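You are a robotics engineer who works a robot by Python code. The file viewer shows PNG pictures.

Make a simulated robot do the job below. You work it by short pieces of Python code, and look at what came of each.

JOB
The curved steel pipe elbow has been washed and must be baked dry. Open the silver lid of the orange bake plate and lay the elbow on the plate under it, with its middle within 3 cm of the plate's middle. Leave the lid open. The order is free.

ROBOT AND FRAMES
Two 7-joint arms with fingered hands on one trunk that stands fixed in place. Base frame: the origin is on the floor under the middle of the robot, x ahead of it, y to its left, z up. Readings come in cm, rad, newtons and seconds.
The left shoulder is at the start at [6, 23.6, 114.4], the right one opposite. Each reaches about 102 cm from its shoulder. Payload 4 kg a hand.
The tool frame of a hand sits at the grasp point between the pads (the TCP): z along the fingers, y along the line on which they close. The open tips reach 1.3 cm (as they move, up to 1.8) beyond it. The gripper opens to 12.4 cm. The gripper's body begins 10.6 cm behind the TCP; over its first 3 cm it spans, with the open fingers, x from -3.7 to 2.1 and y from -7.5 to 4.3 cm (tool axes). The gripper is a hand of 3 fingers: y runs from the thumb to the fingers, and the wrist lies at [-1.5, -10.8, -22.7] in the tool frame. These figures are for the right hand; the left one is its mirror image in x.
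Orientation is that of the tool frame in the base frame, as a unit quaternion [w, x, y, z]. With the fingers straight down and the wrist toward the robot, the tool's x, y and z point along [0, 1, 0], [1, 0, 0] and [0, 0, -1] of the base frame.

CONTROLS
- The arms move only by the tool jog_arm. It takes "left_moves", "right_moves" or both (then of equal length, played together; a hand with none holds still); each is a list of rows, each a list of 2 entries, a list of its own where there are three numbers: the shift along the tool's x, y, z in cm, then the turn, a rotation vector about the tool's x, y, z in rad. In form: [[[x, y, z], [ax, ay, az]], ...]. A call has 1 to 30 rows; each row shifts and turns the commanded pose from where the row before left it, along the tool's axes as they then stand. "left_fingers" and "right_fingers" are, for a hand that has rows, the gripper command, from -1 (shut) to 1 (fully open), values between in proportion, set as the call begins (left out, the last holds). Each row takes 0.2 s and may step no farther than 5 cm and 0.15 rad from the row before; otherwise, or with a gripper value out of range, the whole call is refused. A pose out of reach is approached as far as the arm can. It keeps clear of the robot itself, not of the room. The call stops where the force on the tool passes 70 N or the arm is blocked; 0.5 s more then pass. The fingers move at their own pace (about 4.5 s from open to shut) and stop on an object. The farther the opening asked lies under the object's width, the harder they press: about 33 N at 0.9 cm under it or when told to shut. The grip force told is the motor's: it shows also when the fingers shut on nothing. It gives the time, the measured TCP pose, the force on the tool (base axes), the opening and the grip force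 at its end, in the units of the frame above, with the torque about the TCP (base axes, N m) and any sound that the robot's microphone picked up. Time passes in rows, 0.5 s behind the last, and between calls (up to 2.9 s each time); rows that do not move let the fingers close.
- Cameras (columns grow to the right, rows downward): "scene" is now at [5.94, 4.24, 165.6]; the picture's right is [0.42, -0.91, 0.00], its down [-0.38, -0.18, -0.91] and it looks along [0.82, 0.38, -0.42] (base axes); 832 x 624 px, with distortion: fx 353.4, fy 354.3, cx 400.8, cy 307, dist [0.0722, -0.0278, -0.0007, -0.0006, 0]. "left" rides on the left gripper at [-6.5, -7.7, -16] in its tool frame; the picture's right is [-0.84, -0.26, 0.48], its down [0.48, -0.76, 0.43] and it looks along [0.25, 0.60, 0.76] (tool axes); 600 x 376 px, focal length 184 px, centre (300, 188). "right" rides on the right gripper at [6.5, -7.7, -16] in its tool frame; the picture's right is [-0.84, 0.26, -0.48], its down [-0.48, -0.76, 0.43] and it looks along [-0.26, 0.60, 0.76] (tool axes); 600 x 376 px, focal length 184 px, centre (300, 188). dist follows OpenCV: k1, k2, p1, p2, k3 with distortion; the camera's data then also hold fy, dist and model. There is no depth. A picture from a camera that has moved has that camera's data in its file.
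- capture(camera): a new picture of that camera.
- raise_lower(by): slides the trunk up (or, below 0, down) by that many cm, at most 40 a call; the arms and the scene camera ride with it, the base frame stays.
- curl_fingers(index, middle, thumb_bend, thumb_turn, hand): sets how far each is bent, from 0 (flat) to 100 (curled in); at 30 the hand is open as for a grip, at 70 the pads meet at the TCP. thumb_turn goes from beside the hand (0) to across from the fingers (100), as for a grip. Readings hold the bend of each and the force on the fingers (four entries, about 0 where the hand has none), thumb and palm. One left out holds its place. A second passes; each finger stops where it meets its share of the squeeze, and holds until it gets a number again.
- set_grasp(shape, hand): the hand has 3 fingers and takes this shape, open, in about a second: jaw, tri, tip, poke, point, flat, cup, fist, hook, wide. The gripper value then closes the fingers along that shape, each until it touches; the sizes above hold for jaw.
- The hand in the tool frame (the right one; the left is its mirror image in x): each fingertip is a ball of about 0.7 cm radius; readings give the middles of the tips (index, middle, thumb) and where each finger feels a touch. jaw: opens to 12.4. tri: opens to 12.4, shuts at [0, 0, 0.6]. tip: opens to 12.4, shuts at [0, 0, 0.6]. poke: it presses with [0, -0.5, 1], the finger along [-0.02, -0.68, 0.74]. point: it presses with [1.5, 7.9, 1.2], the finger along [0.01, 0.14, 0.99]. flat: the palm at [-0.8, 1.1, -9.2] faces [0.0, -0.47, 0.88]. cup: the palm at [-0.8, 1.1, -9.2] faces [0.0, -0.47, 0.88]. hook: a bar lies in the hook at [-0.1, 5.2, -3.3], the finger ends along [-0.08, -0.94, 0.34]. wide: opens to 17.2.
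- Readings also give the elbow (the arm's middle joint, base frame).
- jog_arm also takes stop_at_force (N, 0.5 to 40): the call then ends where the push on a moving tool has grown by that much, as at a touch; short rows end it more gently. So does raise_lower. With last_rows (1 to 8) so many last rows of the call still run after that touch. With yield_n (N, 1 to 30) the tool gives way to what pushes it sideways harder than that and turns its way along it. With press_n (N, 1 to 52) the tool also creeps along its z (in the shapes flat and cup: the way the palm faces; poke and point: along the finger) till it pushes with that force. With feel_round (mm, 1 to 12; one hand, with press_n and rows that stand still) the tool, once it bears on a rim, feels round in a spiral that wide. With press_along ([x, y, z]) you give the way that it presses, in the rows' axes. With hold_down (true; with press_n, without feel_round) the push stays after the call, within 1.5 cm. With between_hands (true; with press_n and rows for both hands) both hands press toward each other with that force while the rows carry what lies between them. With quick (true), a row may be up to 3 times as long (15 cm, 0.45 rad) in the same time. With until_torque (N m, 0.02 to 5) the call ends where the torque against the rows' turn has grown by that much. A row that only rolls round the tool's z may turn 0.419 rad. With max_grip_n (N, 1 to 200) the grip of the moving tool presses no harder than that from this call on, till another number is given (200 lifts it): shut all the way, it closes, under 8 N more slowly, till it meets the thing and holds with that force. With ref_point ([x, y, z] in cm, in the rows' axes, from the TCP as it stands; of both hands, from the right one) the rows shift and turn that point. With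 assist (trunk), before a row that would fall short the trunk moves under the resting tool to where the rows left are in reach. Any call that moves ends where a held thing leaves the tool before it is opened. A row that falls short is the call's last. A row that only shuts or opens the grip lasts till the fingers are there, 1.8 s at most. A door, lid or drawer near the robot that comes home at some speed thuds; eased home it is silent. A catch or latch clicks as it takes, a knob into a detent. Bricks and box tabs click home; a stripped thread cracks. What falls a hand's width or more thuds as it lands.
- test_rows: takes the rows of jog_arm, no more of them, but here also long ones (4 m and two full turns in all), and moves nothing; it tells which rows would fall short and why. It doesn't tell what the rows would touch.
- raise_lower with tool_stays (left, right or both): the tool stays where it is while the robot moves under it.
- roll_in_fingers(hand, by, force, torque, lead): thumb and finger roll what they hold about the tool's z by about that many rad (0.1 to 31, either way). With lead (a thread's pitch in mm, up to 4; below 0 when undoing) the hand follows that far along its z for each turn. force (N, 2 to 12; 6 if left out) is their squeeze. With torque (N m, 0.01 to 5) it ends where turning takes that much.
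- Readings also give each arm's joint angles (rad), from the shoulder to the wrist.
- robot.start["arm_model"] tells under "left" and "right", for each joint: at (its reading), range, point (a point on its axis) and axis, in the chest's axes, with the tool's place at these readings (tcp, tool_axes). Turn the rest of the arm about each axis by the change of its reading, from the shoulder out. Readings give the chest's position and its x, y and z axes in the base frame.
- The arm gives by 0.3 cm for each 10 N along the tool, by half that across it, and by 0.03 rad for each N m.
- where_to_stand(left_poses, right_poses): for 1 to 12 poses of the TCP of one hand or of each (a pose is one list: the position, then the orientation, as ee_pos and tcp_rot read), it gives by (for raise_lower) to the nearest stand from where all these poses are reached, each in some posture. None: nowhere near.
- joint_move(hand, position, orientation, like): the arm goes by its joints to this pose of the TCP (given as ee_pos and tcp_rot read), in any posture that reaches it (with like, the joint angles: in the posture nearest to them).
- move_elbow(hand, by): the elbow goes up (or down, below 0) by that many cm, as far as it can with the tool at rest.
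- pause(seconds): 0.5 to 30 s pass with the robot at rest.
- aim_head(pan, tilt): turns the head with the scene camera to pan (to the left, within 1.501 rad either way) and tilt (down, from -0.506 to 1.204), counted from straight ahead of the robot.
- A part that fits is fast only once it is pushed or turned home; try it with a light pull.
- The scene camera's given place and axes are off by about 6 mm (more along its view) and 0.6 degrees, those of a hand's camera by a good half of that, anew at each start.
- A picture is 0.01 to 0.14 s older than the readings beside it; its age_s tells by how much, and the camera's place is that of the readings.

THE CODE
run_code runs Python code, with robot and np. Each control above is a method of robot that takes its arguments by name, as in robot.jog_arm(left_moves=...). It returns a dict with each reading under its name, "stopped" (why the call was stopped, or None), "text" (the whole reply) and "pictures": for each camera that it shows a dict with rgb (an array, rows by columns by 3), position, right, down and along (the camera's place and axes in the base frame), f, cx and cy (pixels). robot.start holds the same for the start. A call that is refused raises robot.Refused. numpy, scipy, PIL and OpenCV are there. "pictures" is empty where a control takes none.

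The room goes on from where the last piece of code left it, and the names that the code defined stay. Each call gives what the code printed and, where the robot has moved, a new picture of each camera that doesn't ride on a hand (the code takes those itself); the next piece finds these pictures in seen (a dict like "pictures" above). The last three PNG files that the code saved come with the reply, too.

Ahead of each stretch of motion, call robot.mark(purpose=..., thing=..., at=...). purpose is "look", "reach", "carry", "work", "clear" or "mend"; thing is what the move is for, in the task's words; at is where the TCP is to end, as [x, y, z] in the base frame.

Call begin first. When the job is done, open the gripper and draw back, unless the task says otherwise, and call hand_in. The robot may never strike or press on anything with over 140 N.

Request:
begin()

```text
The code runs in /workdir/runs/start0.
time: 0.0
left_ee_pos: [38.08, 44.47, 138.64]
left_tcp_rot: [0.001, 0.708, 0.706, 0.0]
left_wrist_force: [0.9, 0.1, -1.0]
left_ft_torque: [0.01, 0.01, 0.01]
left_finger_gap: 12.37
left_grip_force: 0.0
left_shape: jaw
left_bend: [30.0, 30.0, 30.0, 98.0]
left_finger forces: [0.0, 0.1, 0.0, 0.1, 0.0, 0.1]
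left_fingertips: [[-0.79, 6.95, 0.56], [0.92, 6.97, 0.52], [-0.03, -6.8, 0.21]]
left_joint angles: [0.168, -0.426, -0.028, 1.719, -0.18, 1.145, -0.3]
left_elbow: [-6.55, 34.8, 150.49]
right_ee_pos: [44.08, 1.5, 146.25]
right_tcp_rot: [0.0, 0.707, 0.707, -0.001]
right_wrist_force: [0.4, 0.2, 0.7]
right_ft_torque: [0.01, -0.01, 0.01]
right_finger_gap: 12.37
right_grip_force: 0.1
right_shape: jaw
right_bend: [30.0, 30.0, 30.0, 98.0]
right_finger forces: [0.0, 0.1, 0.0, 0.0, 0.0, 0.0]
right_fingertips: [[0.78, 6.92, 0.6], [-0.89, 6.88, 0.42], [-0.05, -6.91, 0.22]]
right_joint angles: [-0.738, 0.215, 0.305, 1.332, -0.782, 1.525, 0.922]
right_elbow: [13.97, -28.36, 152.98]
trunk travel left (down, up): [-50.7, 8.3]
chest position: [0.13, 0.05, 114.24]
chest axes: [[1.0, 0.0, -0.0006], [0.0, 1.0, -0.0007], [0.0006, 0.0007, 1.0]]
head pan, tilt: [0.436, 0.431]
at 0 s; pictures: scene
```

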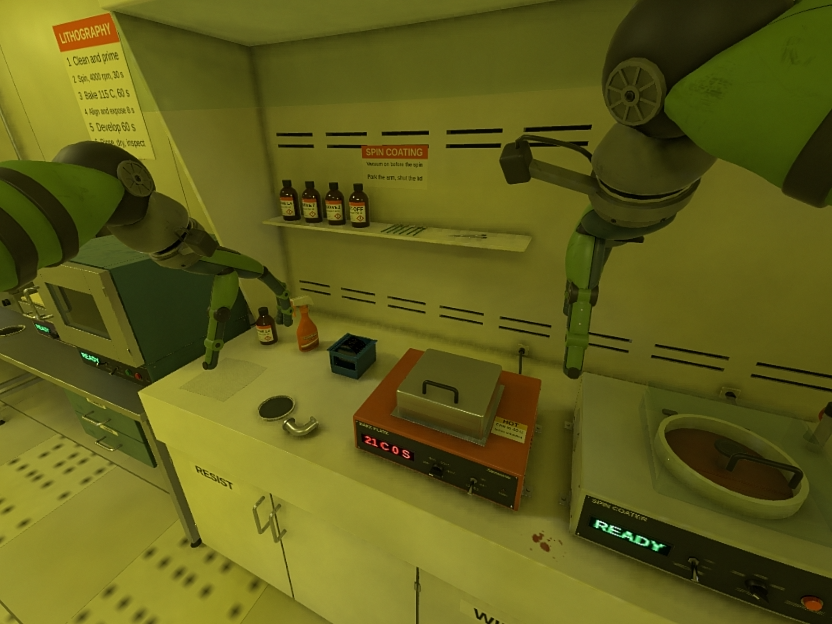

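```python
import numpy as np, cv2
from PIL import Image
print(robot.start.keys())
print(robot.start['arm_model'])
P={}
for c in ['scene','left','right']:
    r=robot.capture(camera=c)
    p=r['pictures'][c]; P[c]=p
    print(c,{k:v for k,v in p.items() if k!='rgb'})
    Image.fromarray(p['rgb']).save(c+'0.png')
def crop(p,x0,y0,x1,y1,s,name,gain=1.0):
    im=p['rgb'][y0:y1,x0:x1].astype(float)*gain
    im=cv2.resize(np.clip(im,0,255).astype(np.uint8),None,fx=s,fy=s,interpolation=cv2.INTER_CUBIC)
    Image.fromarray(im).save(name)
crop(P['scene'],240,310,560,530,4,'c0.png',1.5)
```

```text
dict_keys(['stopped', 'text', 'time', 'left_ee_pos', 'left_tcp_rot', 'left_wrist_force', 'left_ft_torque', 'left_finger_gap', 'left_grip_force', 'left_shape', 'left_bend', 'left_finger forces', 'left_fingertips', 'left_joint angles', 'left_elbow', 'right_ee_pos', 'right_tcp_rot', 'right_wrist_force', 'right_ft_torque', 'right_finger_gap', 'right_grip_force', 'right_shape', 'right_bend', 'right_finger forces', 'right_fingertips', 'right_joint angles', 'right_elbow', 'trunk travel left (down, up)', 'chest position', 'chest axes', 'head pan, tilt', 'pictures', 'arm_model'])
{'left': {'at': [0.1672, -0.42638, -0.0281, 1.71967, -0.17925, 1.14441, -0.30072], 'range': [[-2.25147, 2.25147], [-1.46608, 2.05949], [-2.56563, 2.56563], [0.03491, 2.56563], [-2.86234, 2.86234], [-2.00713, 2.00713], [-3.00197, 3.00197]], 'point': [[5.94, 17.59, -16.12], [5.93, 23.48, 0.05], [1.06, 26.42, 10.53], [-6.8, 34.51, 36.28], [3.35, 38.85, 42.18], [27.17, 45.67, 47.07], [31.39, 45.67, 41.49]], 'axis': [[-0.0006, 0.3422, 0.9396], [-0.1663, 0.9265, -0.3375], [0.4083, -0.2469, -0.8788], [-0.1914, 0.9182, -0.3469], [-0.9433, -0.2697, -0.1937], [-0.2367, 0.9552, -0.1777], [-0.6023, -0.0007, 0.7983]], 'slides': [False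, False, False, False, False, False, False], 'tcp': [37.94, 44.17, 24.41], 'tool_axes': [[-0.0002, 1.0, 0.0007], [1.0, 0.0002, 0.0005], [0.0005, 0.0007, -1.0]]}, 'right': {'at': [-0.73897, 0.21398, 0.30543, 1.33116, -0.78138, 1.52612, 0.92153], 'range': [[-2.25147, 2.25147], [-1.46608, 2.05949], [-2.56563, 2.56563], [0.03491, 2.56563], [-2.86234, 2.86234], [-2.00713, 2.00713], [-3.00197, 3.00197]], 'point': [[5.94, -17.73, -16.15], [5.93, -23.64, 0.02], [7.79, -26.05, 11.55], [14.05, -28.25, 38.86], [20.25, -20.37, 46.36], [33.12, -0.29, 54.67], [37.33, -0.28, 49.08]], 'axis': [[0.0006, 0.3436, -0.9391], [-0.6737, 0.6941, 0.2535], [0.1563, -0.2015, 0.967], [-0.8598, 0.4542, 0.2336], [0.5094, 0.7952, 0.3288], [-0.6361, 0.6053, -0.4785], [0.6018, 0.0009, -0.7987]], 'slides': [False, False, False, False, False, False, False], 'tcp': [43.88, 1.25, 32.0], 'tool_axes': [[0.0001, 1.0, 0.0013], [1.0, -0.0001, -0.0001], [-0.0001, 0.0013, -1.0]]}}
scene {'position': array([  5.94,   4.24, 165.6 ]), 'right': array([ 4.224e-01, -9.064e-01,  4.000e-04]), 'down': array([-0.379 , -0.1771, -0.9083]), 'along': array([ 0.8233,  0.3835, -0.4183]), 'f': 353.4, 'cx': 400.8, 'cy': 307.0, 'fy': 354.3, 'dist': array([ 0.0722, -0.0278, -0.0007, -0.0006,  0.    ]), 'model': 'radial', 'age_s': 0.032}
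left {'position': array([ 30.64,  37.8 , 154.63]), 'right': array([-0.2566, -0.8372, -0.483 ]), 'down': array([-0.7604,  0.4834, -0.4338]), 'along': array([ 0.5966,  0.2559, -0.7606]), 'f': 184.0, 'cx': 300.0, 'cy': 188.0, 'age_s': 0.044}
right {'position': array([ 36.32,   7.99, 162.28]), 'right': array([ 0.257 , -0.837 ,  0.4831]), 'down': array([-0.7603, -0.4837, -0.4335]), 'along': array([ 0.5966, -0.2559, -0.7607]), 'f': 184.0, 'cx': 300.0, 'cy': 188.0, 'age_s': 0.04}
at 0 s; pictures: left0.png, right0.png, c0.png
```

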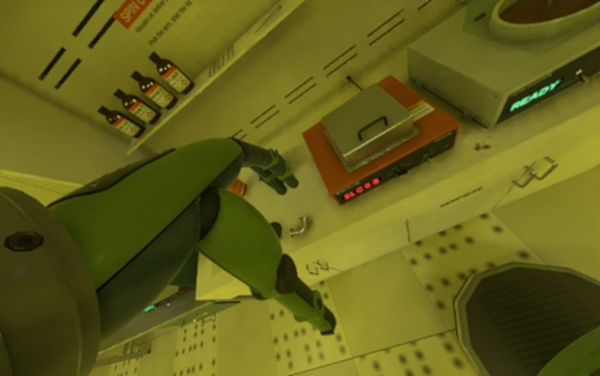

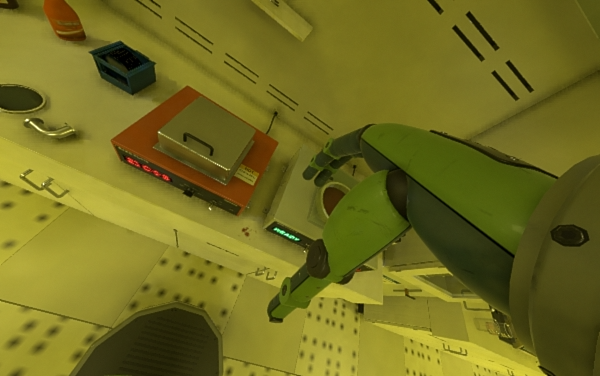

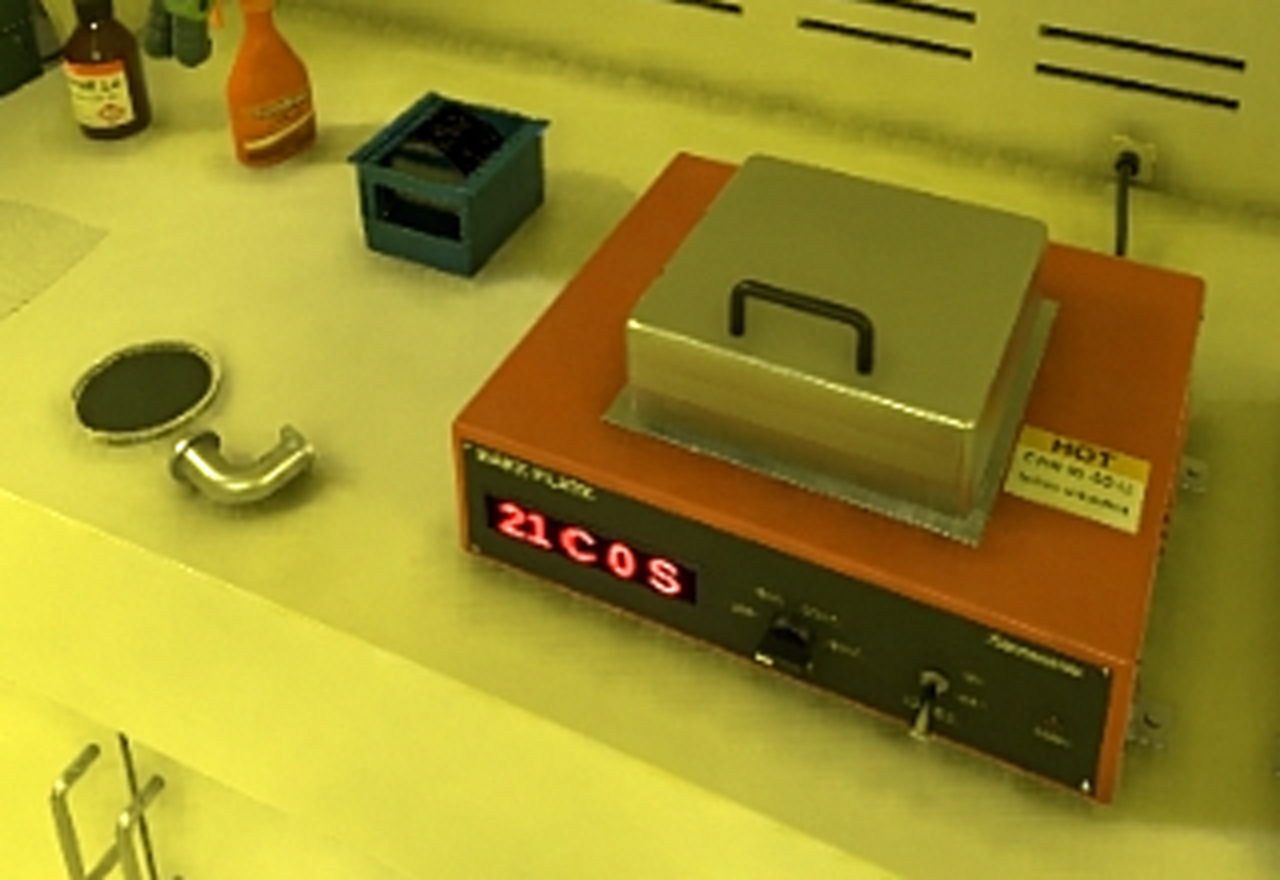

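```python
def avg(c,n=6):
    ims=[]
    for i in range(n):
        p=robot.capture(camera=c)['pictures'][c]; ims.append(p['rgb'].astype(float))
    p=dict(p); p['rgb']=np.mean(ims,0); return p
for c in P: P[c]=avg(c)
def crop(p,x0,y0,x1,y1,s,name,gain=1.0,grid=10):
    im=p['rgb'][y0:y1,x0:x1].astype(float)*gain
    im=cv2.resize(np.clip(im,0,255).astype(np.uint8),None,fx=s,fy=s,interpolation=cv2.INTER_CUBIC)
    im=np.ascontiguousarray(im)
    if grid:
        for x in range((x0//grid+1)*grid,x1,grid):
            X=int((x-x0+.5)*s); cv2.line(im,(X,0),(X,8),(255,255,255),1); cv2.putText(im,str(x),(X-12,20),0,0.35,(255,255,255),1)
        for y in range((y0//grid+1)*grid,y1,grid):
            Y=int((y-y0+.5)*s); cv2.line(im,(0,Y),(8,Y),(255,255,255),1); cv2.putText(im,str(y),(10,Y+4),0,0.35,(255,255,255),1)
    Image.fromarray(im).save(name)
crop(P['scene'],345,335,550,520,6,'c0.png',1.5)
crop(P['left'],280,65,470,245,6,'c1.png',1.5)
crop(P['right'],100,75,290,225,6,'c2.png',1.8)
```

```text
at 0 s; pictures: c0.png, c1.png, c2.png
```

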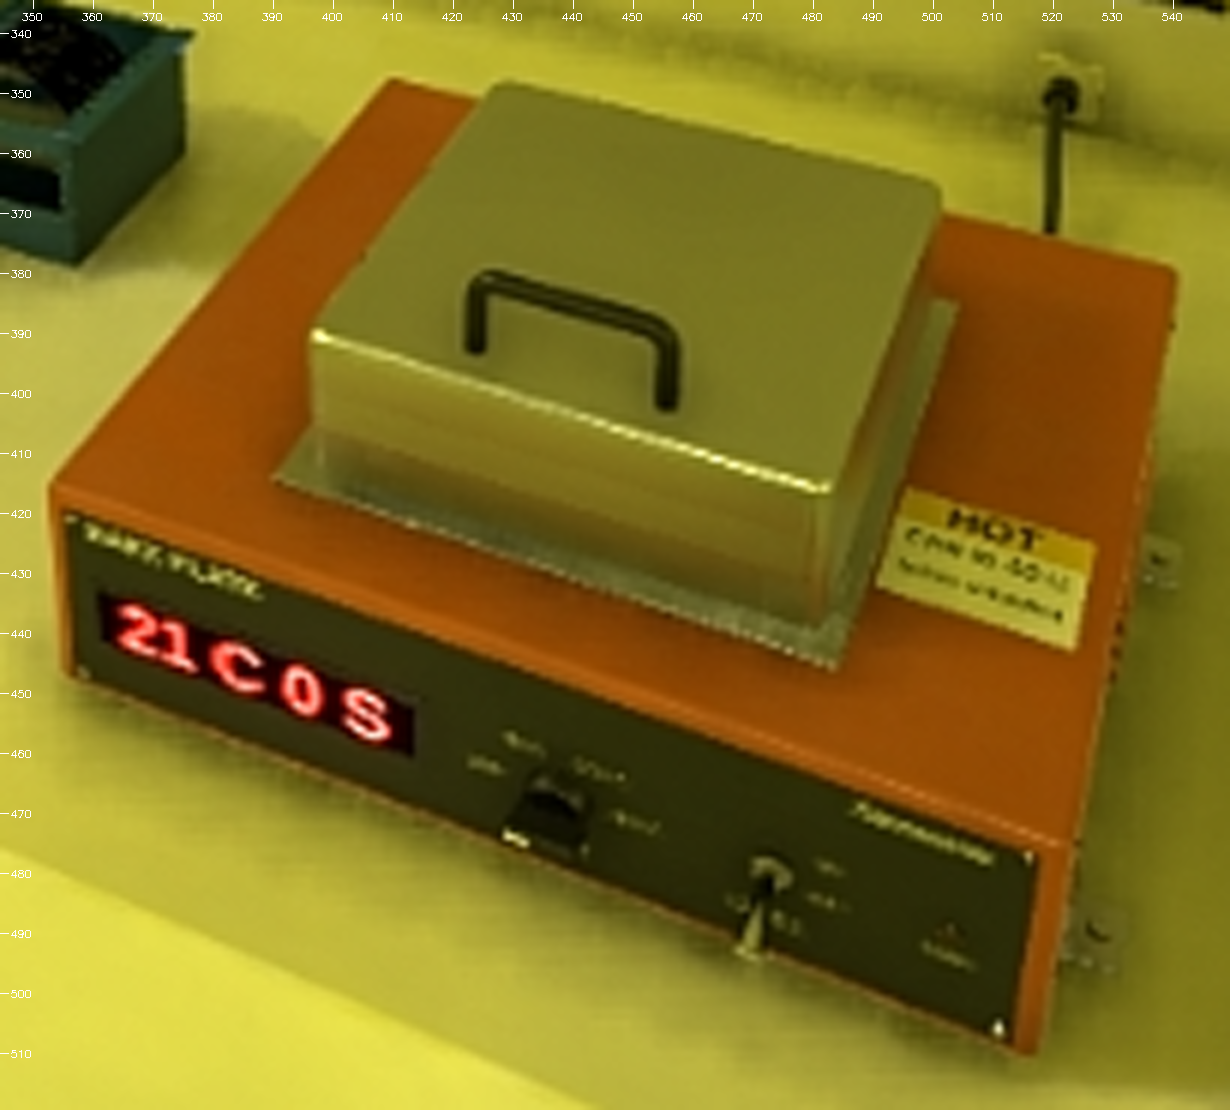

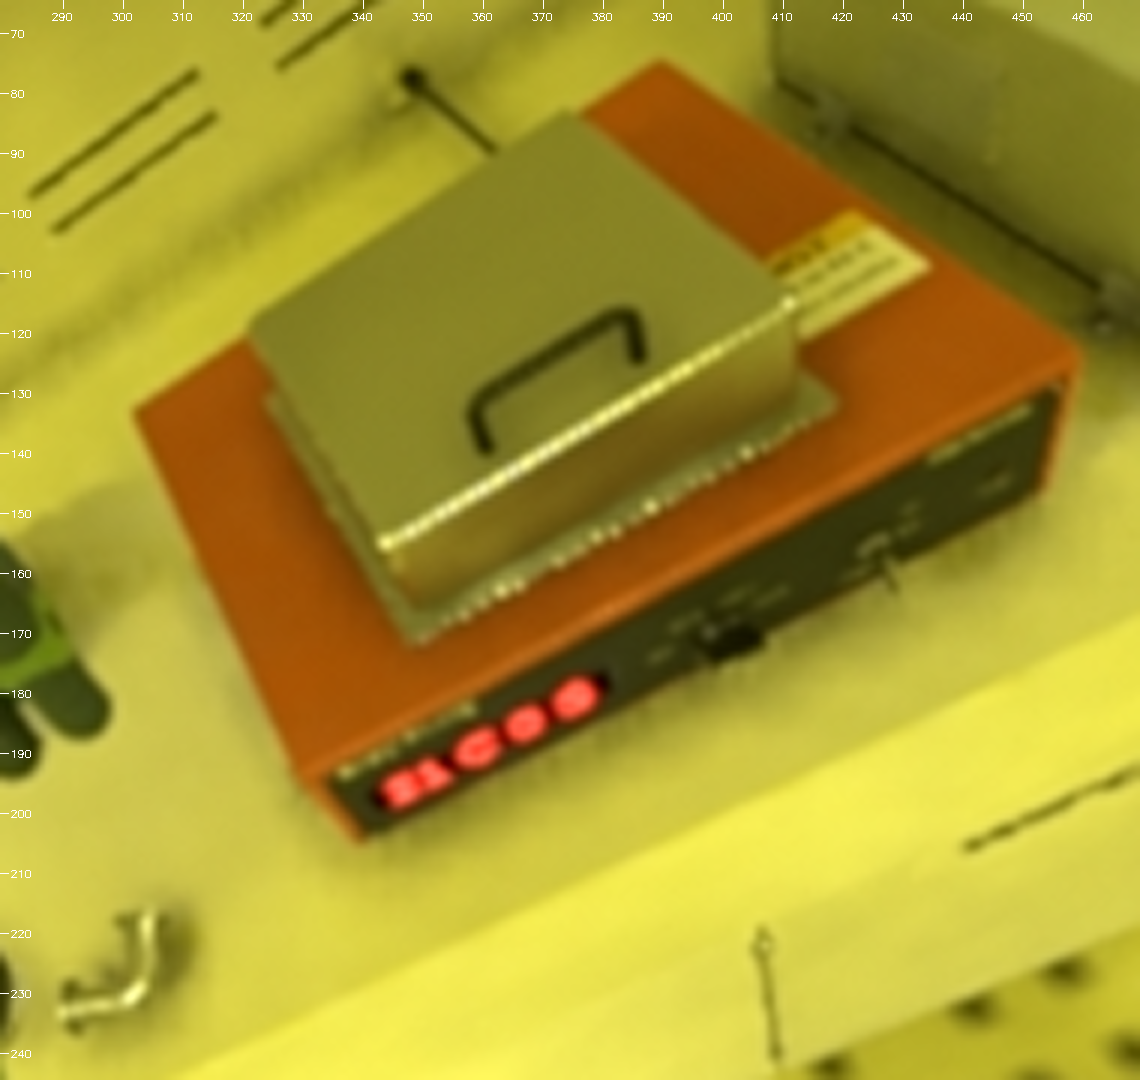

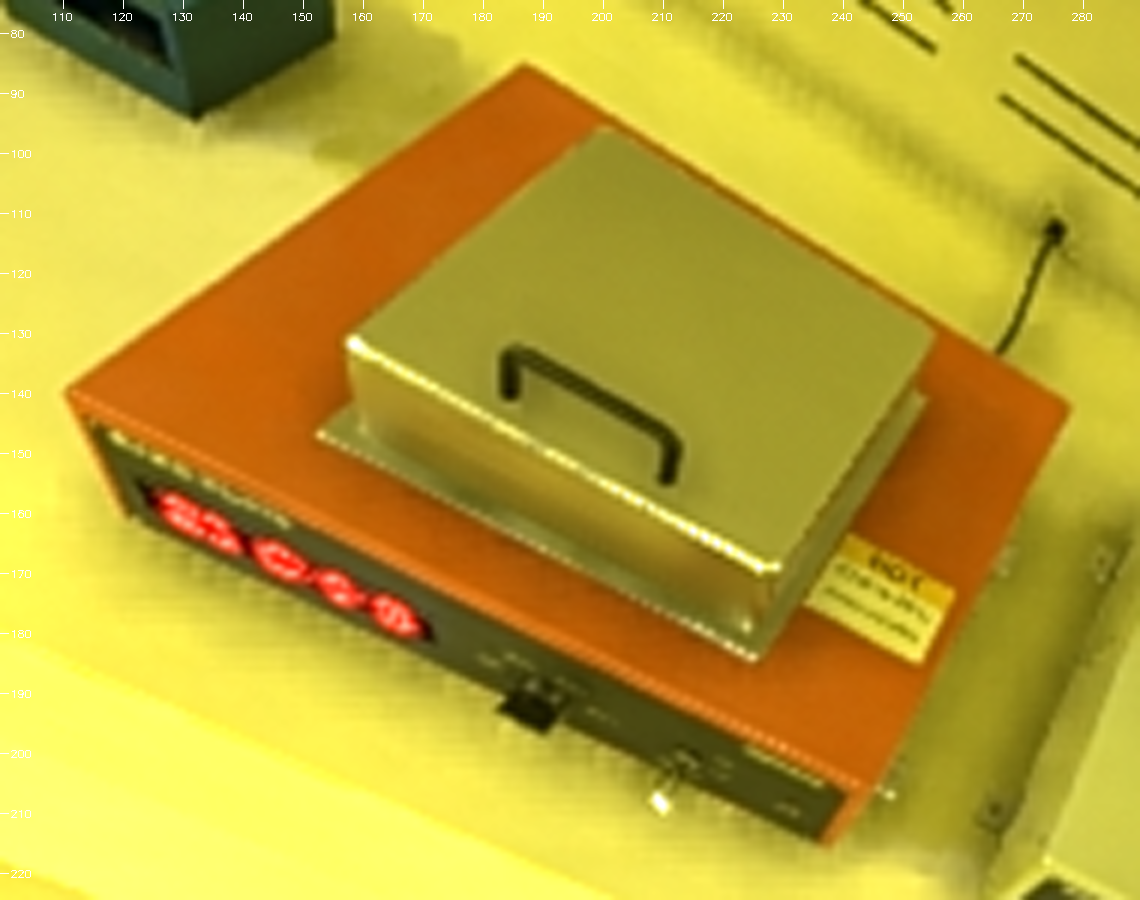

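```python
from scipy.optimize import least_squares
from scipy.spatial.transform import Rotation as Rot
def Rc(p): return np.array([p['right'],p['down'],p['along']]).T
def ray(p,uv):
    K=np.array([[p['f'],0,p['cx']],[0,p.get('fy',p['f']),p['cy']],[0,0,1.]])
    d=np.array(p.get('dist',np.zeros(5)),float)
    n=cv2.undistortPoints(np.array([[uv]],float),K,d)[0,0]
    v=Rc(p)@np.array([n[0],n[1],1]); return np.array(p['position'],float),v/np.linalg.norm(v)
def proj(p,X):
    X=np.atleast_2d(np.array(X,float))
    K=np.array([[p['f'],0,p['cx']],[0,p.get('fy',p['f']),p['cy']],[0,0,1.]])
    d=np.array(p.get('dist',np.zeros(5)),float)
    Y=(X-p['position'])@np.linalg.inv(Rc(p)).T
    return cv2.projectPoints(Y,np.zeros(3),np.zeros(3),K,d)[0][:,0]
def tri(obs):
    A=np.zeros((3,3));b=np.zeros(3)
    for p,uv in obs:
        o,v=ray(p,uv);M=np.eye(3)-np.outer(v,v);A+=M;b+=M@o
    X=np.linalg.solve(A,b)
    return X,[np.round(proj(p,X)[0]-uv,1) for p,uv in obs]
def onz(p,uv,z):
    o,v=ray(p,uv);return o+v*(z-o[2])/v[2]
def Z(x0,y0,s): return lambda X,Y:(x0+X/s-.5,y0+Y/s-.5)
s_=Z(345,335,6);l_=Z(280,65,6);r_=Z(100,75,6)
pts={
'boxFL':[(50,484),(299,775),(66,392)],
'boxFR':[(1068,846),(1081,352),(870,789)],
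'boxBR':[(1178,268),(661,58),(1072,406)],
'boxBL':[(391,77),(132,412),(524,62)],
'boxFLb':[(63,675),(358,843),(126,515)],
'boxFRb':[(1036,1057),(1044,490),(829,848)],
'plFL':[(273,478),(415,645),(316,435)],
'plFR':[(836,668),(840,404),(755,661)],
'plBR':[(959,303),None,(928,398)],
'lidFL':[(315,333),(385,544),(352,342)],
'lidFR':[(826,488),(793,301),(772,569)],
'lidBR':[(942,184),(568,108),(936,335)],
'lidBL':[(497,79),(246,325),(602,124)],
'hL':[(476,348),(486,448),(510,396)],
'hR':[(667,405),(638,359),(668,481)],
'hLt':[(480,279),(474,404),(512,352)],
'hRt':[(667,331),(628,313),(674,438)],
'plug':[(1060,95),(412,77),(1055,230)],
}
T={}
for k,v in pts.items():
    obs=[(P[c],f(*q)) for c,f,q in zip(['scene','left','right'],[s_,l_,r_],v) if q]
    X,e=tri(obs);T[k]=X;print(k,X.round(1),e)
crop(P['scene'],245,385,335,450,12,'c0.png',1.5)
crop(P['left'],260,200,330,255,12,'c1.png',1.5)
crop(P['right'],0,75,90,150,12,'c2.png',1.5)
```

```text
boxFL [ 63.9  45.7 102.9] [array([-4.1,  1.7]), array([ 0.2, -2.7]), array([1.3, 0.6])]
boxFR [ 64.5   4.4 102.1] [array([-3.6,  2.8]), array([-0.5, -3. ]), array([0.8, 0.7])]
boxBR [100.8   4.3 101.8] [array([-3.7,  3.1]), array([-0.6, -2.9]), array([1.2, 0.6])]
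boxBL [ 99.6  46.  102.6] [array([-4. ,  2.1]), array([-0.4, -2.7]), array([1.8, 1.2])]
boxFLb [64.1 45.8 92.1] [array([-3.9,  1.6]), array([ 0.3, -2.3]), array([1.1, 0.3])]
boxFRb [64.6  4.3 91.3] [array([-4.1,  2.9]), array([-0.2, -2.8]), array([0.9, 0.4])]
plFL [ 67.5  36.9 103.4] [array([-3.8,  2.1]), array([-0.2, -2.9]), array([1.1, 0.9])]
plFR [ 68.   13.4 102.9] [array([-3.8,  2.5]), array([-0.3, -2.8]), array([1.1, 0.6])]
plBR [ 89.9  12.9 105.6] [array([-2.8, -0.7]), array([1.7, 1. ])]
lidFL [ 69.4  35.8 109.9] [array([-3.6,  2.1]), array([-0.3, -2.9]), array([1.3, 0.9])]
lidFR [ 69.6  14.6 109.7] [array([-3.3,  2.5]), array([-0.4, -2.9]), array([1. , 0.7])]
lidBR [ 91.1  14.5 109.8] [array([-3.2,  2.7]), array([-0.6, -2.8]), array([1.2, 0.6])]
lidBL [ 90.7  36.1 110. ] [array([-3.4,  2. ]), array([-0.6, -2.7]), array([1.6, 1.3])]
hL [ 71.   29.2 110.2] [array([-3.4,  2.1]), array([-0.1, -2.5]), array([1.3, 0.4])]
hR [ 71.2  21.2 110. ] [array([-3.2,  2.4]), array([-0.3, -2.7]), array([1.1, 0.5])]
hLt [ 70.9  29.1 113.6] [array([-3.4,  2.3]), array([-0.3, -2.9]), array([1.3, 0.6])]
hRt [ 71.1  21.4 113.4] [array([-3. ,  2.7]), array([-0.7, -3.3]), array([0.8, 0.9])]
plug [127.9  12.7  94.3] [array([-3.6,  2.3]), array([-0.7, -2.3]), array([1.4, 0.9])]
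at 0 s; pictures: c0.png, c1.png, c2.png
```

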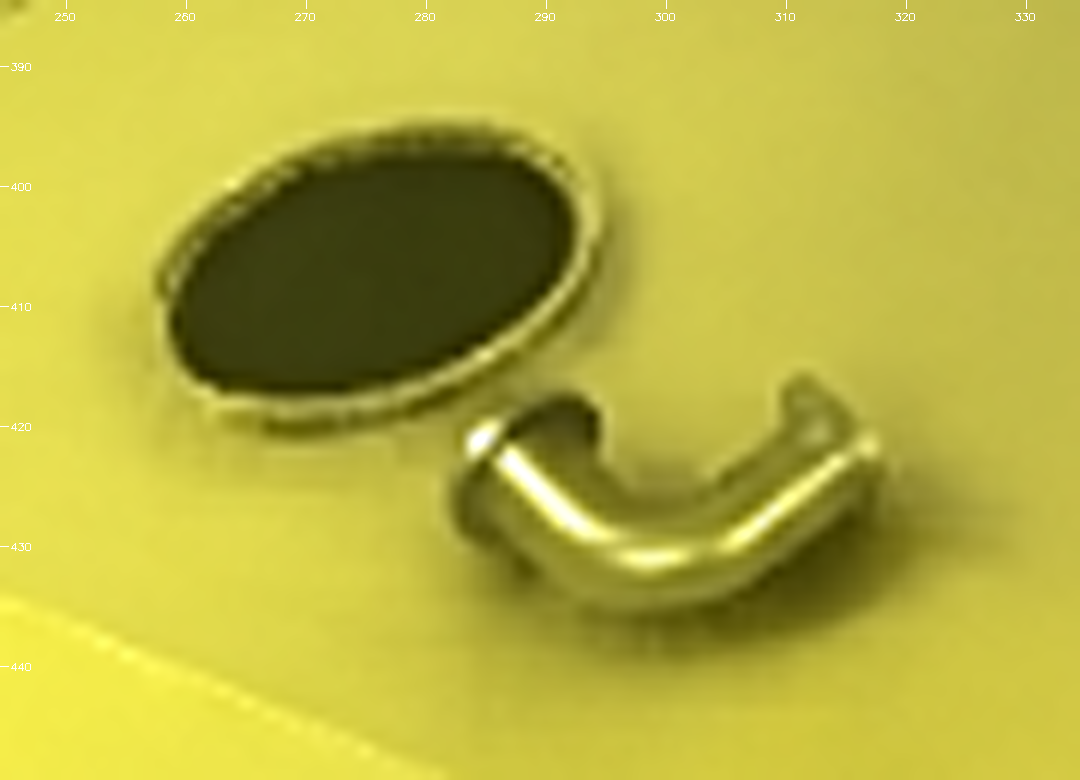

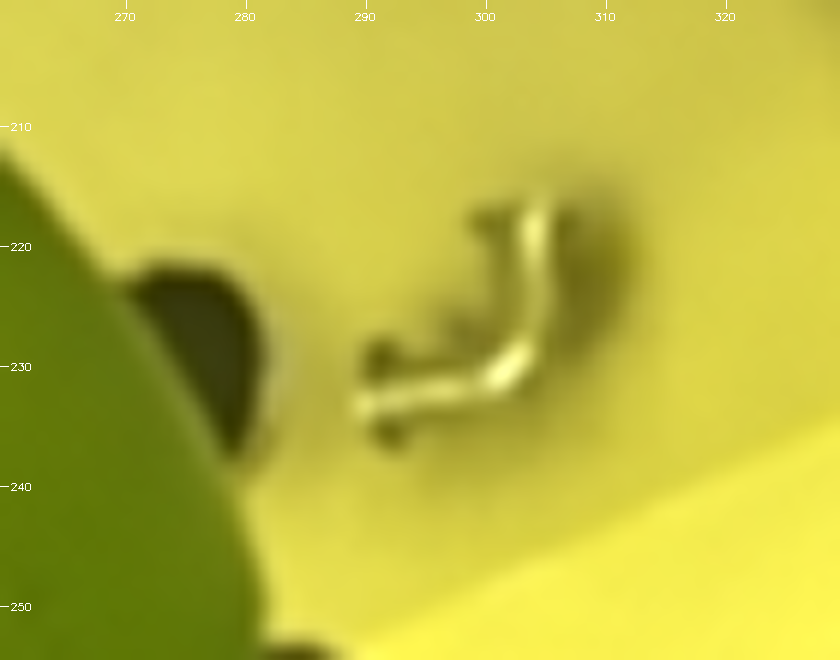

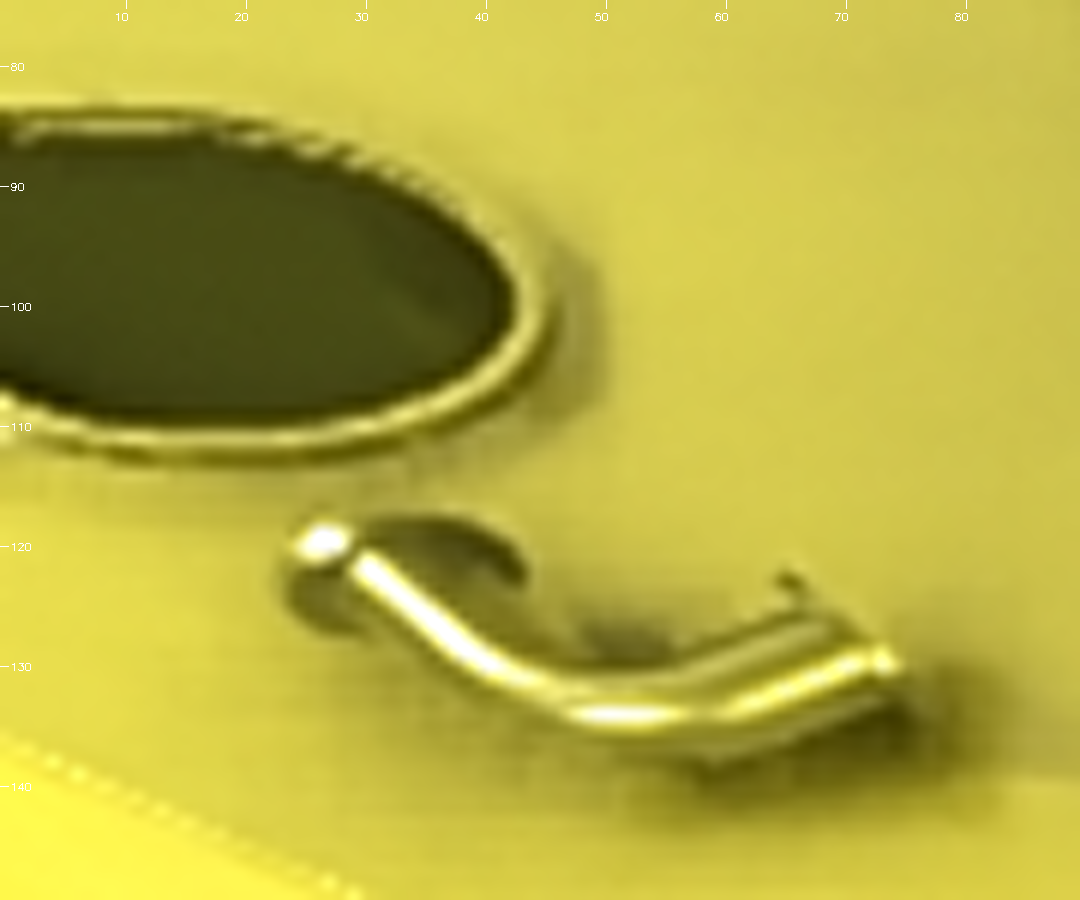

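```python
S=robot.start
def Rq(q): return Rot.from_quat([q[1],q[2],q[3],q[0]]).as_matrix()
def qR(R):
    q=Rot.from_matrix(R).as_quat(); return [float(q[3]),float(q[0]),float(q[1]),float(q[2])]
tips={h:np.array(S[h+'_ee_pos'])+np.array(S[h+'_fingertips'])@Rq(S[h+'_tcp_rot']).T for h in ['left','right']}
def tile(p,X,half=20,s=10,gain=2.0,rad=0.7):
    uv=proj(p,X); c=uv.mean(0); x0,y0=int(c[0]-half),int(c[1]-half)
    im=np.clip(p['rgb'][y0:y0+2*half,x0:x0+2*half]*gain,0,255).astype(np.uint8)
    im=np.ascontiguousarray(cv2.resize(im,None,fx=s,fy=s,interpolation=cv2.INTER_CUBIC))
    for u,x in zip(uv,np.atleast_2d(X)):
        o=np.array(p['position']);d=x-o;d/=np.linalg.norm(d);a=np.cross(d,[0,0,1]);a/=np.linalg.norm(a);b=np.cross(d,a)
        ring=proj(p,[x+rad*(np.cos(t)*a+np.sin(t)*b) for t in np.linspace(0,6.283,24)])
        cv2.polylines(im,[((ring-[x0,y0]+.5)*s).astype(np.int32)],True,(255,0,255),1)
    print(x0,y0,uv.round(1).tolist())
    return im
a=np.hstack([tile(P['scene'],tips['left'][:2]),tile(P['scene'],tips['left'][2:]),tile(P['scene'],tips['right'][2:])])
b=np.hstack([tile(P['left'],tips['left'][:2]),tile(P['left'],tips['left'][2:]),tile(P['scene'],tips['right'][:2])])
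c=np.hstack([tile(P['right'],tips['right'][:2]),tile(P['right'],tips['right'][2:]),np.zeros((400,400,3),np.uint8)])
Image.fromarray(np.vstack([a,b,c])).save('t.png')
```

```text
260 305 [[284.3, 326.4], [276.3, 324.1]]
185 347 [[205.8, 367.3]]
552 357 [[572.7, 377.4]]
269 163 [[295.0, 180.4], [283.5, 186.9]]
306 292 [[326.7, 312.6]]
555 298 [[567.5, 318.2], [582.9, 319.6]]
289 161 [[304.1, 178.5], [315.8, 184.6]]
252 289 [[272.7, 309.0]]
at 0 s; pictures: t.png
```

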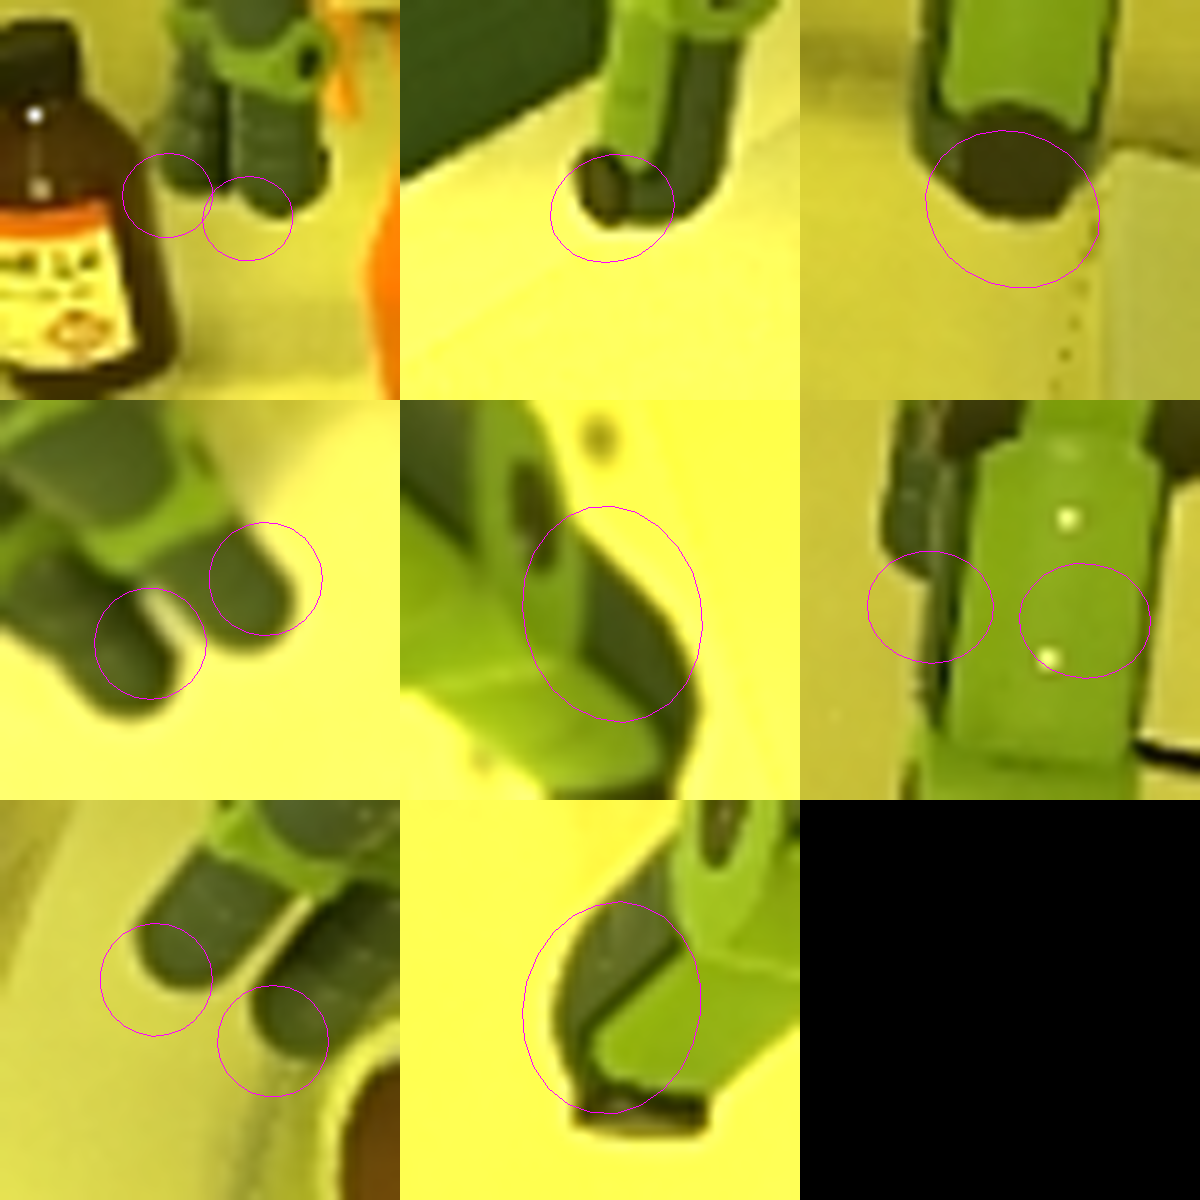

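```python
cams=['scene','left','right']
def corr(p,e):
    q=dict(p);R=Rc(p);U,_,Vt=np.linalg.svd(R);R=U@Vt
    q['position']=np.array(p['position'])+R@e[:3]
    R2=R@Rot.from_rotvec(e[3:]).as_matrix()
    q['right'],q['down'],q['along']=R2.T
    return q
OBS=[] # (name, cam, pic, uv, sigma)
for k,v in pts.items():
    for c,f,q in zip(cams,[s_,l_,r_],v):
        if q: OBS.append((k,c,P[c],np.array(f(*q)),0.4))
KN=[('scene',P['scene'],tips['left'][0],(287.8,321.7),1.2),('scene',P['scene'],tips['left'][1],(279.8,319.5),1.2),
('scene',P['scene'],tips['left'][2],(211,363.3),2),('scene',P['scene'],tips['right'][2],(572.7,370),3),
('left',P['left'],tips['left'][0],(292.8,182.5),1.5),('left',P['left'],tips['left'][1],(281.3,189.3),1.5),
('right',P['right'],tips['right'][0],(307.5,174.5),1.5),('right',P['right'],tips['right'][1],(319,181.2),1.5)]
LEVEL=[['boxFL','boxFR','boxBR','boxBL'],['boxFLb','boxFRb'],['plFL','plFR','plBR'],['lidFL','lidFR'],['lidBL','lidBR'],['hL','hR'],['hLt','hRt']]
VERT=[('boxFL','boxFLb'),('boxFR','boxFRb')]
E={c:np.zeros(6) for c in cams}
def BA():
    names=sorted(set(o[0] for o in OBS))
    for n in names:
        if n not in T: T[n]=tri([(corr(o[2],E[o[1]]),o[3]) for o in OBS if o[0]==n])[0]
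    def res(x):
        e={c:x[6*i:6*i+6] for i,c in enumerate(cams)};X={n:x[18+3*i:21+3*i] for i,n in enumerate(names)}
        cache={}
        def cp(c,p):
            if id(p) not in cache: cache[id(p)]=corr(p,e[c])
            return cache[id(p)]
        r=[]
        for n,c,p,uv,s in OBS: r+=list((proj(cp(c,p),X[n])[0]-uv)/s)
        for c,p,Xk,uv,s in KN: r+=list((proj(cp(c,p),Xk)[0]-uv)/s)
        for c in cams:
            k=1 if c=='scene' else .6
            r+=list(e[c][:3]/(np.array([.45,.45,.7])*k))+list(e[c][3:]/(.008*k))
        for L in LEVEL:
            z=np.array([X[n][2] for n in L]); r+=list((z-z.mean())/.08)
        for a,b in VERT: r+=list((X[a]-X[b])[:2]/.15)
        return np.array(r)
    x0=np.concatenate([E[c] for c in cams]+[T[n] for n in names])
    s=least_squares(res,x0,x_scale='jac')
    C=np.linalg.inv(s.jac.T@s.jac);sd=np.sqrt(np.diag(C))
    for i,c in enumerate(cams): E[c]=s.x[6*i:6*i+6];print(c,E[c][:3].round(2),np.degrees(E[c][3:]).round(2))
    for i,n in enumerate(names): T[n]=s.x[18+3*i:21+3*i];print(n,T[n].round(2),sd[18+3*i:21+3*i].round(2))
    print('cost',s.cost,len(s.fun)-len(x0)); return s
s=BA()
print(s.fun[2*len(OBS):2*len(OBS)+16].round(1))
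Q={c:corr(P[c],E[c]) for c in cams}
s2=Z(245,385,12);l2=Z(260,200,12);r2=Z(0,75,12)
for k,v in {'eA':[(522,470),(378,397),(400,575)],'eB':[(835,455),(525,215),(845,645)],'eM':[(660,553),(505,365),(620,712)]}.items():
    X,e=tri([(Q[c],f(*q)) for c,f,q in zip(cams,[s2,l2,r2],v)]);T[k]=X;print(k,X.round(1),e)
X,e=tri([(Q['scene'],s2(372,272)),(Q['right'],r2(170,280))]);print('wafer',X,e)
```

```text
scene [0.38 0.38 0.  ] [-0.42 -0.84  0.36]
left [ 0.2  -0.18 -0.05] [ 0.17  0.03 -0.09]
right [-0.34  0.26  0.21] [-0.4   0.15  0.05]
boxBL [ 99.18  46.12 102.08] [0.79 0.32 0.59]
boxBR [ 99.33   4.59 102.07] [0.78 0.25 0.59]
boxFL [ 63.76  45.88 102.07] [0.44 0.29 0.58]
boxFLb [63.77 45.91 91.36] [0.45 0.3  0.68]
boxFR [ 63.82   4.52 102.07] [0.43 0.19 0.58]
boxFRb [63.91  4.46 91.38] [0.44 0.2  0.68]
hL [ 70.47  29.21 109.89] [0.44 0.16 0.46]
hLt [ 70.36  29.08 113.34] [0.43 0.15 0.43]
hR [ 70.48  21.21 109.87] [0.44 0.14 0.46]
hRt [ 70.43  21.37 113.32] [0.42 0.13 0.43]
lidBL [ 89.94  36.08 109.83] [0.68 0.24 0.53]
lidBR [ 89.97  14.56 109.84] [0.67 0.18 0.53]
lidFL [ 68.94  35.75 109.54] [0.43 0.19 0.47]
lidFR [ 68.95  14.63 109.57] [0.43 0.14 0.47]
plBR [ 91.35  13.38 102.81] [0.67 0.2  0.55]
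plFL [ 67.25  37.   102.83] [0.44 0.21 0.54]
plFR [ 67.33  13.39 102.81] [0.43 0.15 0.54]
plug [125.7   12.95  94.68] [1.44 0.29 0.95]
cost 16.636947005171233 89
[ 0.1  0.3  0.2  0.3 -0.3 -0.4  0.8 -0.   0.4 -0.1  0.4 -0.3 -0.7  0.3
 -0.5 -0. ]
eA [62.8 68.3 91.5] [array([-1., -0.]), array([ 0.3, -0.2]), array([ 0.7, -0.1])]
eB [65.6 61.  92.5] [array([-0.5, -0.6]), array([0.2, 0.2]), array([0.9, 0.3])]
eM [62.1 63.6 91.1] [array([-1. ,  0.7]), array([ 0.2, -0.7]), array([-0.2, -0.3])]
wafer [66.80761344 76.56921684 91.51156335] [array([-0.4, -0.4]), array([0.8, 0.6])]
at 0 s; pictures: none, as the robot has not moved
```

```python
print('shelf',tri([(Q['scene'],(525,250)),(Q['right'],(303,41))]),tri([(Q['scene'],(531,237)),(Q['right'],(313,27))]))
def Rpose(phi,yaw=0):
    f=np.radians(phi)
    R=np.array([[0,1,0],[np.sin(f),0,np.cos(f)],[np.cos(f),0,-np.sin(f)]]).T
    return Rot.from_euler('z',yaw,degrees=True).as_matrix()@R
def rows_of(p0,R0,poses):
    rows=[]
    for p,R in poses:
        rows.append([(R0.T@(np.array(p)-p0)).tolist(),Rot.from_matrix(R0.T@R).as_rotvec().tolist()]);p0,R0=np.array(p),R
    return rows
def ease(n):
    t=np.arange(1,n+1)/n; return (1-np.cos(np.pi*t))/2
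def slerp(R0,R1,s): return R0@Rot.from_rotvec(s*Rot.from_matrix(R0.T@R1).as_rotvec()).as_matrix()
def bez(ps,s):
    ps=[np.array(p,float) for p in ps]
    while len(ps)>1: ps=[a*(1-s)+b*s for a,b in zip(ps,ps[1:])]
    return ps[0]
def path(p0,R0,ctrl,R1,n): return [(bez([p0]+list(ctrl),s),slerp(R0,R1,s)) for s in ease(n)]
def cur(r): return np.array(r['left_ee_pos'],float),Rq(r['left_tcp_rot'])
def mx(rows): return max(np.linalg.norm(r[0]) for r in rows),max(np.linalg.norm(r[1]) for r in rows)
def Ry(d): return Rot.from_euler('y',d,degrees=True).as_matrix()
last=S
bar=np.array([70.4,25.2,113.4]);hinge=np.array([91,25.2,103.5])
p0,R0=cur(last)
Rg=Rpose(22)
pre=bar-7*Rg[:,2]
ps=path(p0,R0,[pre-8*Rg[:,2]+[0,2,3],pre],Rg,16)
rows=rows_of(p0,R0,ps);print(mx(rows))
print(robot.test_rows(left_moves=rows)['text'])
arc=[(pre,Rg)]
for th in [0,10,20,30,40,50,60,70,75,80,85,90]:
    R=Rpose(max(22+th*0.45,th-20)); arc.append((hinge+Ry(th)@(bar-hinge)+1.2*R[:,2],R))
print(robot.test_rows(left_moves=rows_of(p0,R0,arc))['text'])
```

```text
shelf (array([113.08853766,  15.14629728, 135.55576602]), [array([ 0.3, -0.1]), array([-0.3, -0.1])]) (array([138.78581906,  16.3864136 , 133.38058642]), [array([ 0.8, -0.3]), array([-0.6, -0.1])])
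(np.float64(4.259196781370016), np.float64(0.11563131927055077))
every row is in reach
left fingertips at the last pose, as now bent (base frame): [[66.9, 24.3, 122.2], [66.9, 26.0, 122.2], [61.5, 25.1, 109.5]]
left hand would fall short: row 12, 13 (row 12: the arm is stretched; short by 0.8 cm and 0.035 rad; no clear posture reaches the last pose from here; with assist the robot looks for a place from which the rows are in reach)
left fingertips at the last pose, as now bent (base frame): [[108.0, 24.4, 124.8], [107.9, 26.1, 124.8], [94.9, 25.2, 120.4]]
at 0 s; pictures: scene
```

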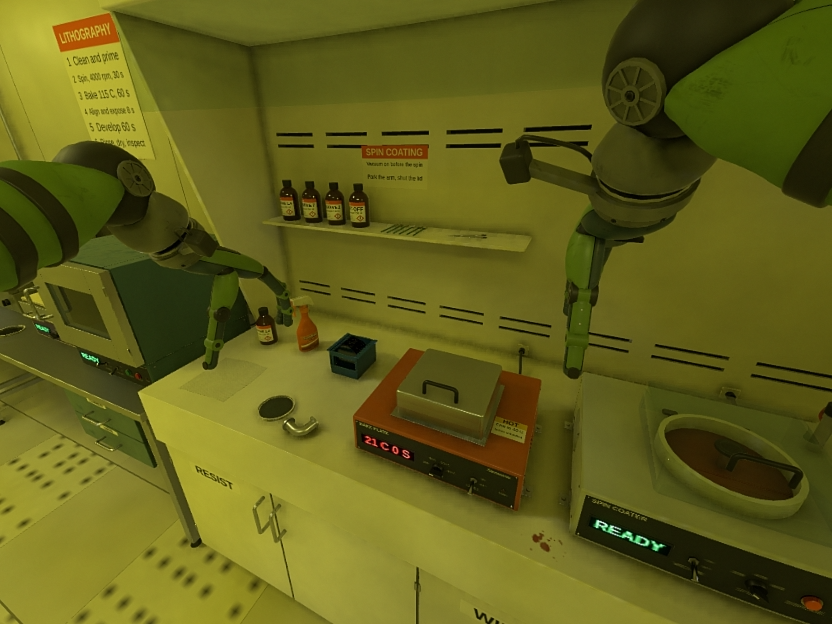

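```python
robot.mark(purpose='reach',thing='handle of the silver lid',at=bar.tolist())
last=robot.jog_arm(left_moves=rows,left_fingers=-0.45)
def show(r):
    print('stopped:',r['stopped'])
    for l in r['text'].split('\n'):
        if not l.startswith(('right_','chest axes','head')): print(l)
show(last)
P1={c:avg(c,4) for c in cams}
def over(p,c,name,x0,y0,x1,y1,s,X,gain=1.6):
    q=corr(p,E[c])
    im=np.clip(p['rgb'][y0:y1,x0:x1]*gain,0,255).astype(np.uint8)
    im=np.ascontiguousarray(cv2.resize(im,None,fx=s,fy=s,interpolation=cv2.INTER_CUBIC))
    for u in proj(q,X):
        if np.all(np.abs(u)<3000): cv2.circle(im,tuple(int(v) for v in (u-[x0,y0]+.5)*s),2,(255,0,255),-1)
    Image.fromarray(im).save(name)
def ltips(r):
    p,R=cur(r);return p+np.array(r['left_fingertips'])@R.T
X=np.vstack([list(T.values()),ltips(last)])
over(P1['left'],'left','c0.png',0,0,600,376,2,X)
over(P1['right'],'right','c1.png',0,60,300,330,4,X)
over(P1['scene'],'scene','c2.png',230,320,560,560,4,X)
```

```text
stopped: None
time: 4.3
left_ee_pos: [63.81, 25.22, 115.96]
left_tcp_rot: [0.393, 0.586, 0.588, 0.395]
left_wrist_force: [0.6, -0.7, 1.0]
left_ft_torque: [0.01, 0.0, 0.0]
left_finger_gap: 3.37
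left_grip_force: 0.1
left_shape: jaw
left_bend: [59.0, 59.0, 60.0, 100.0]
left_finger forces: [0.0, 0.0, 0.0, 0.0, 0.1, 0.0]
left_fingertips: [[-0.78, 2.36, 0.52], [0.9, 2.41, 0.52], [-0.09, -2.47, 0.79]]
left_joint angles: [0.623, 0.436, 0.595, 2.473, -0.211, -1.475, -0.539]
left_elbow: [23.2, 44.43, 143.8]
left joints allow a turn about the tool's z of: [2.443, -5.585]
trunk travel left (down, up): [-50.7, 8.3]
chest position: [0.26, 0.08, 114.32]
at 4 s; pictures: scene, c0.png, c1.png, c2.png
```

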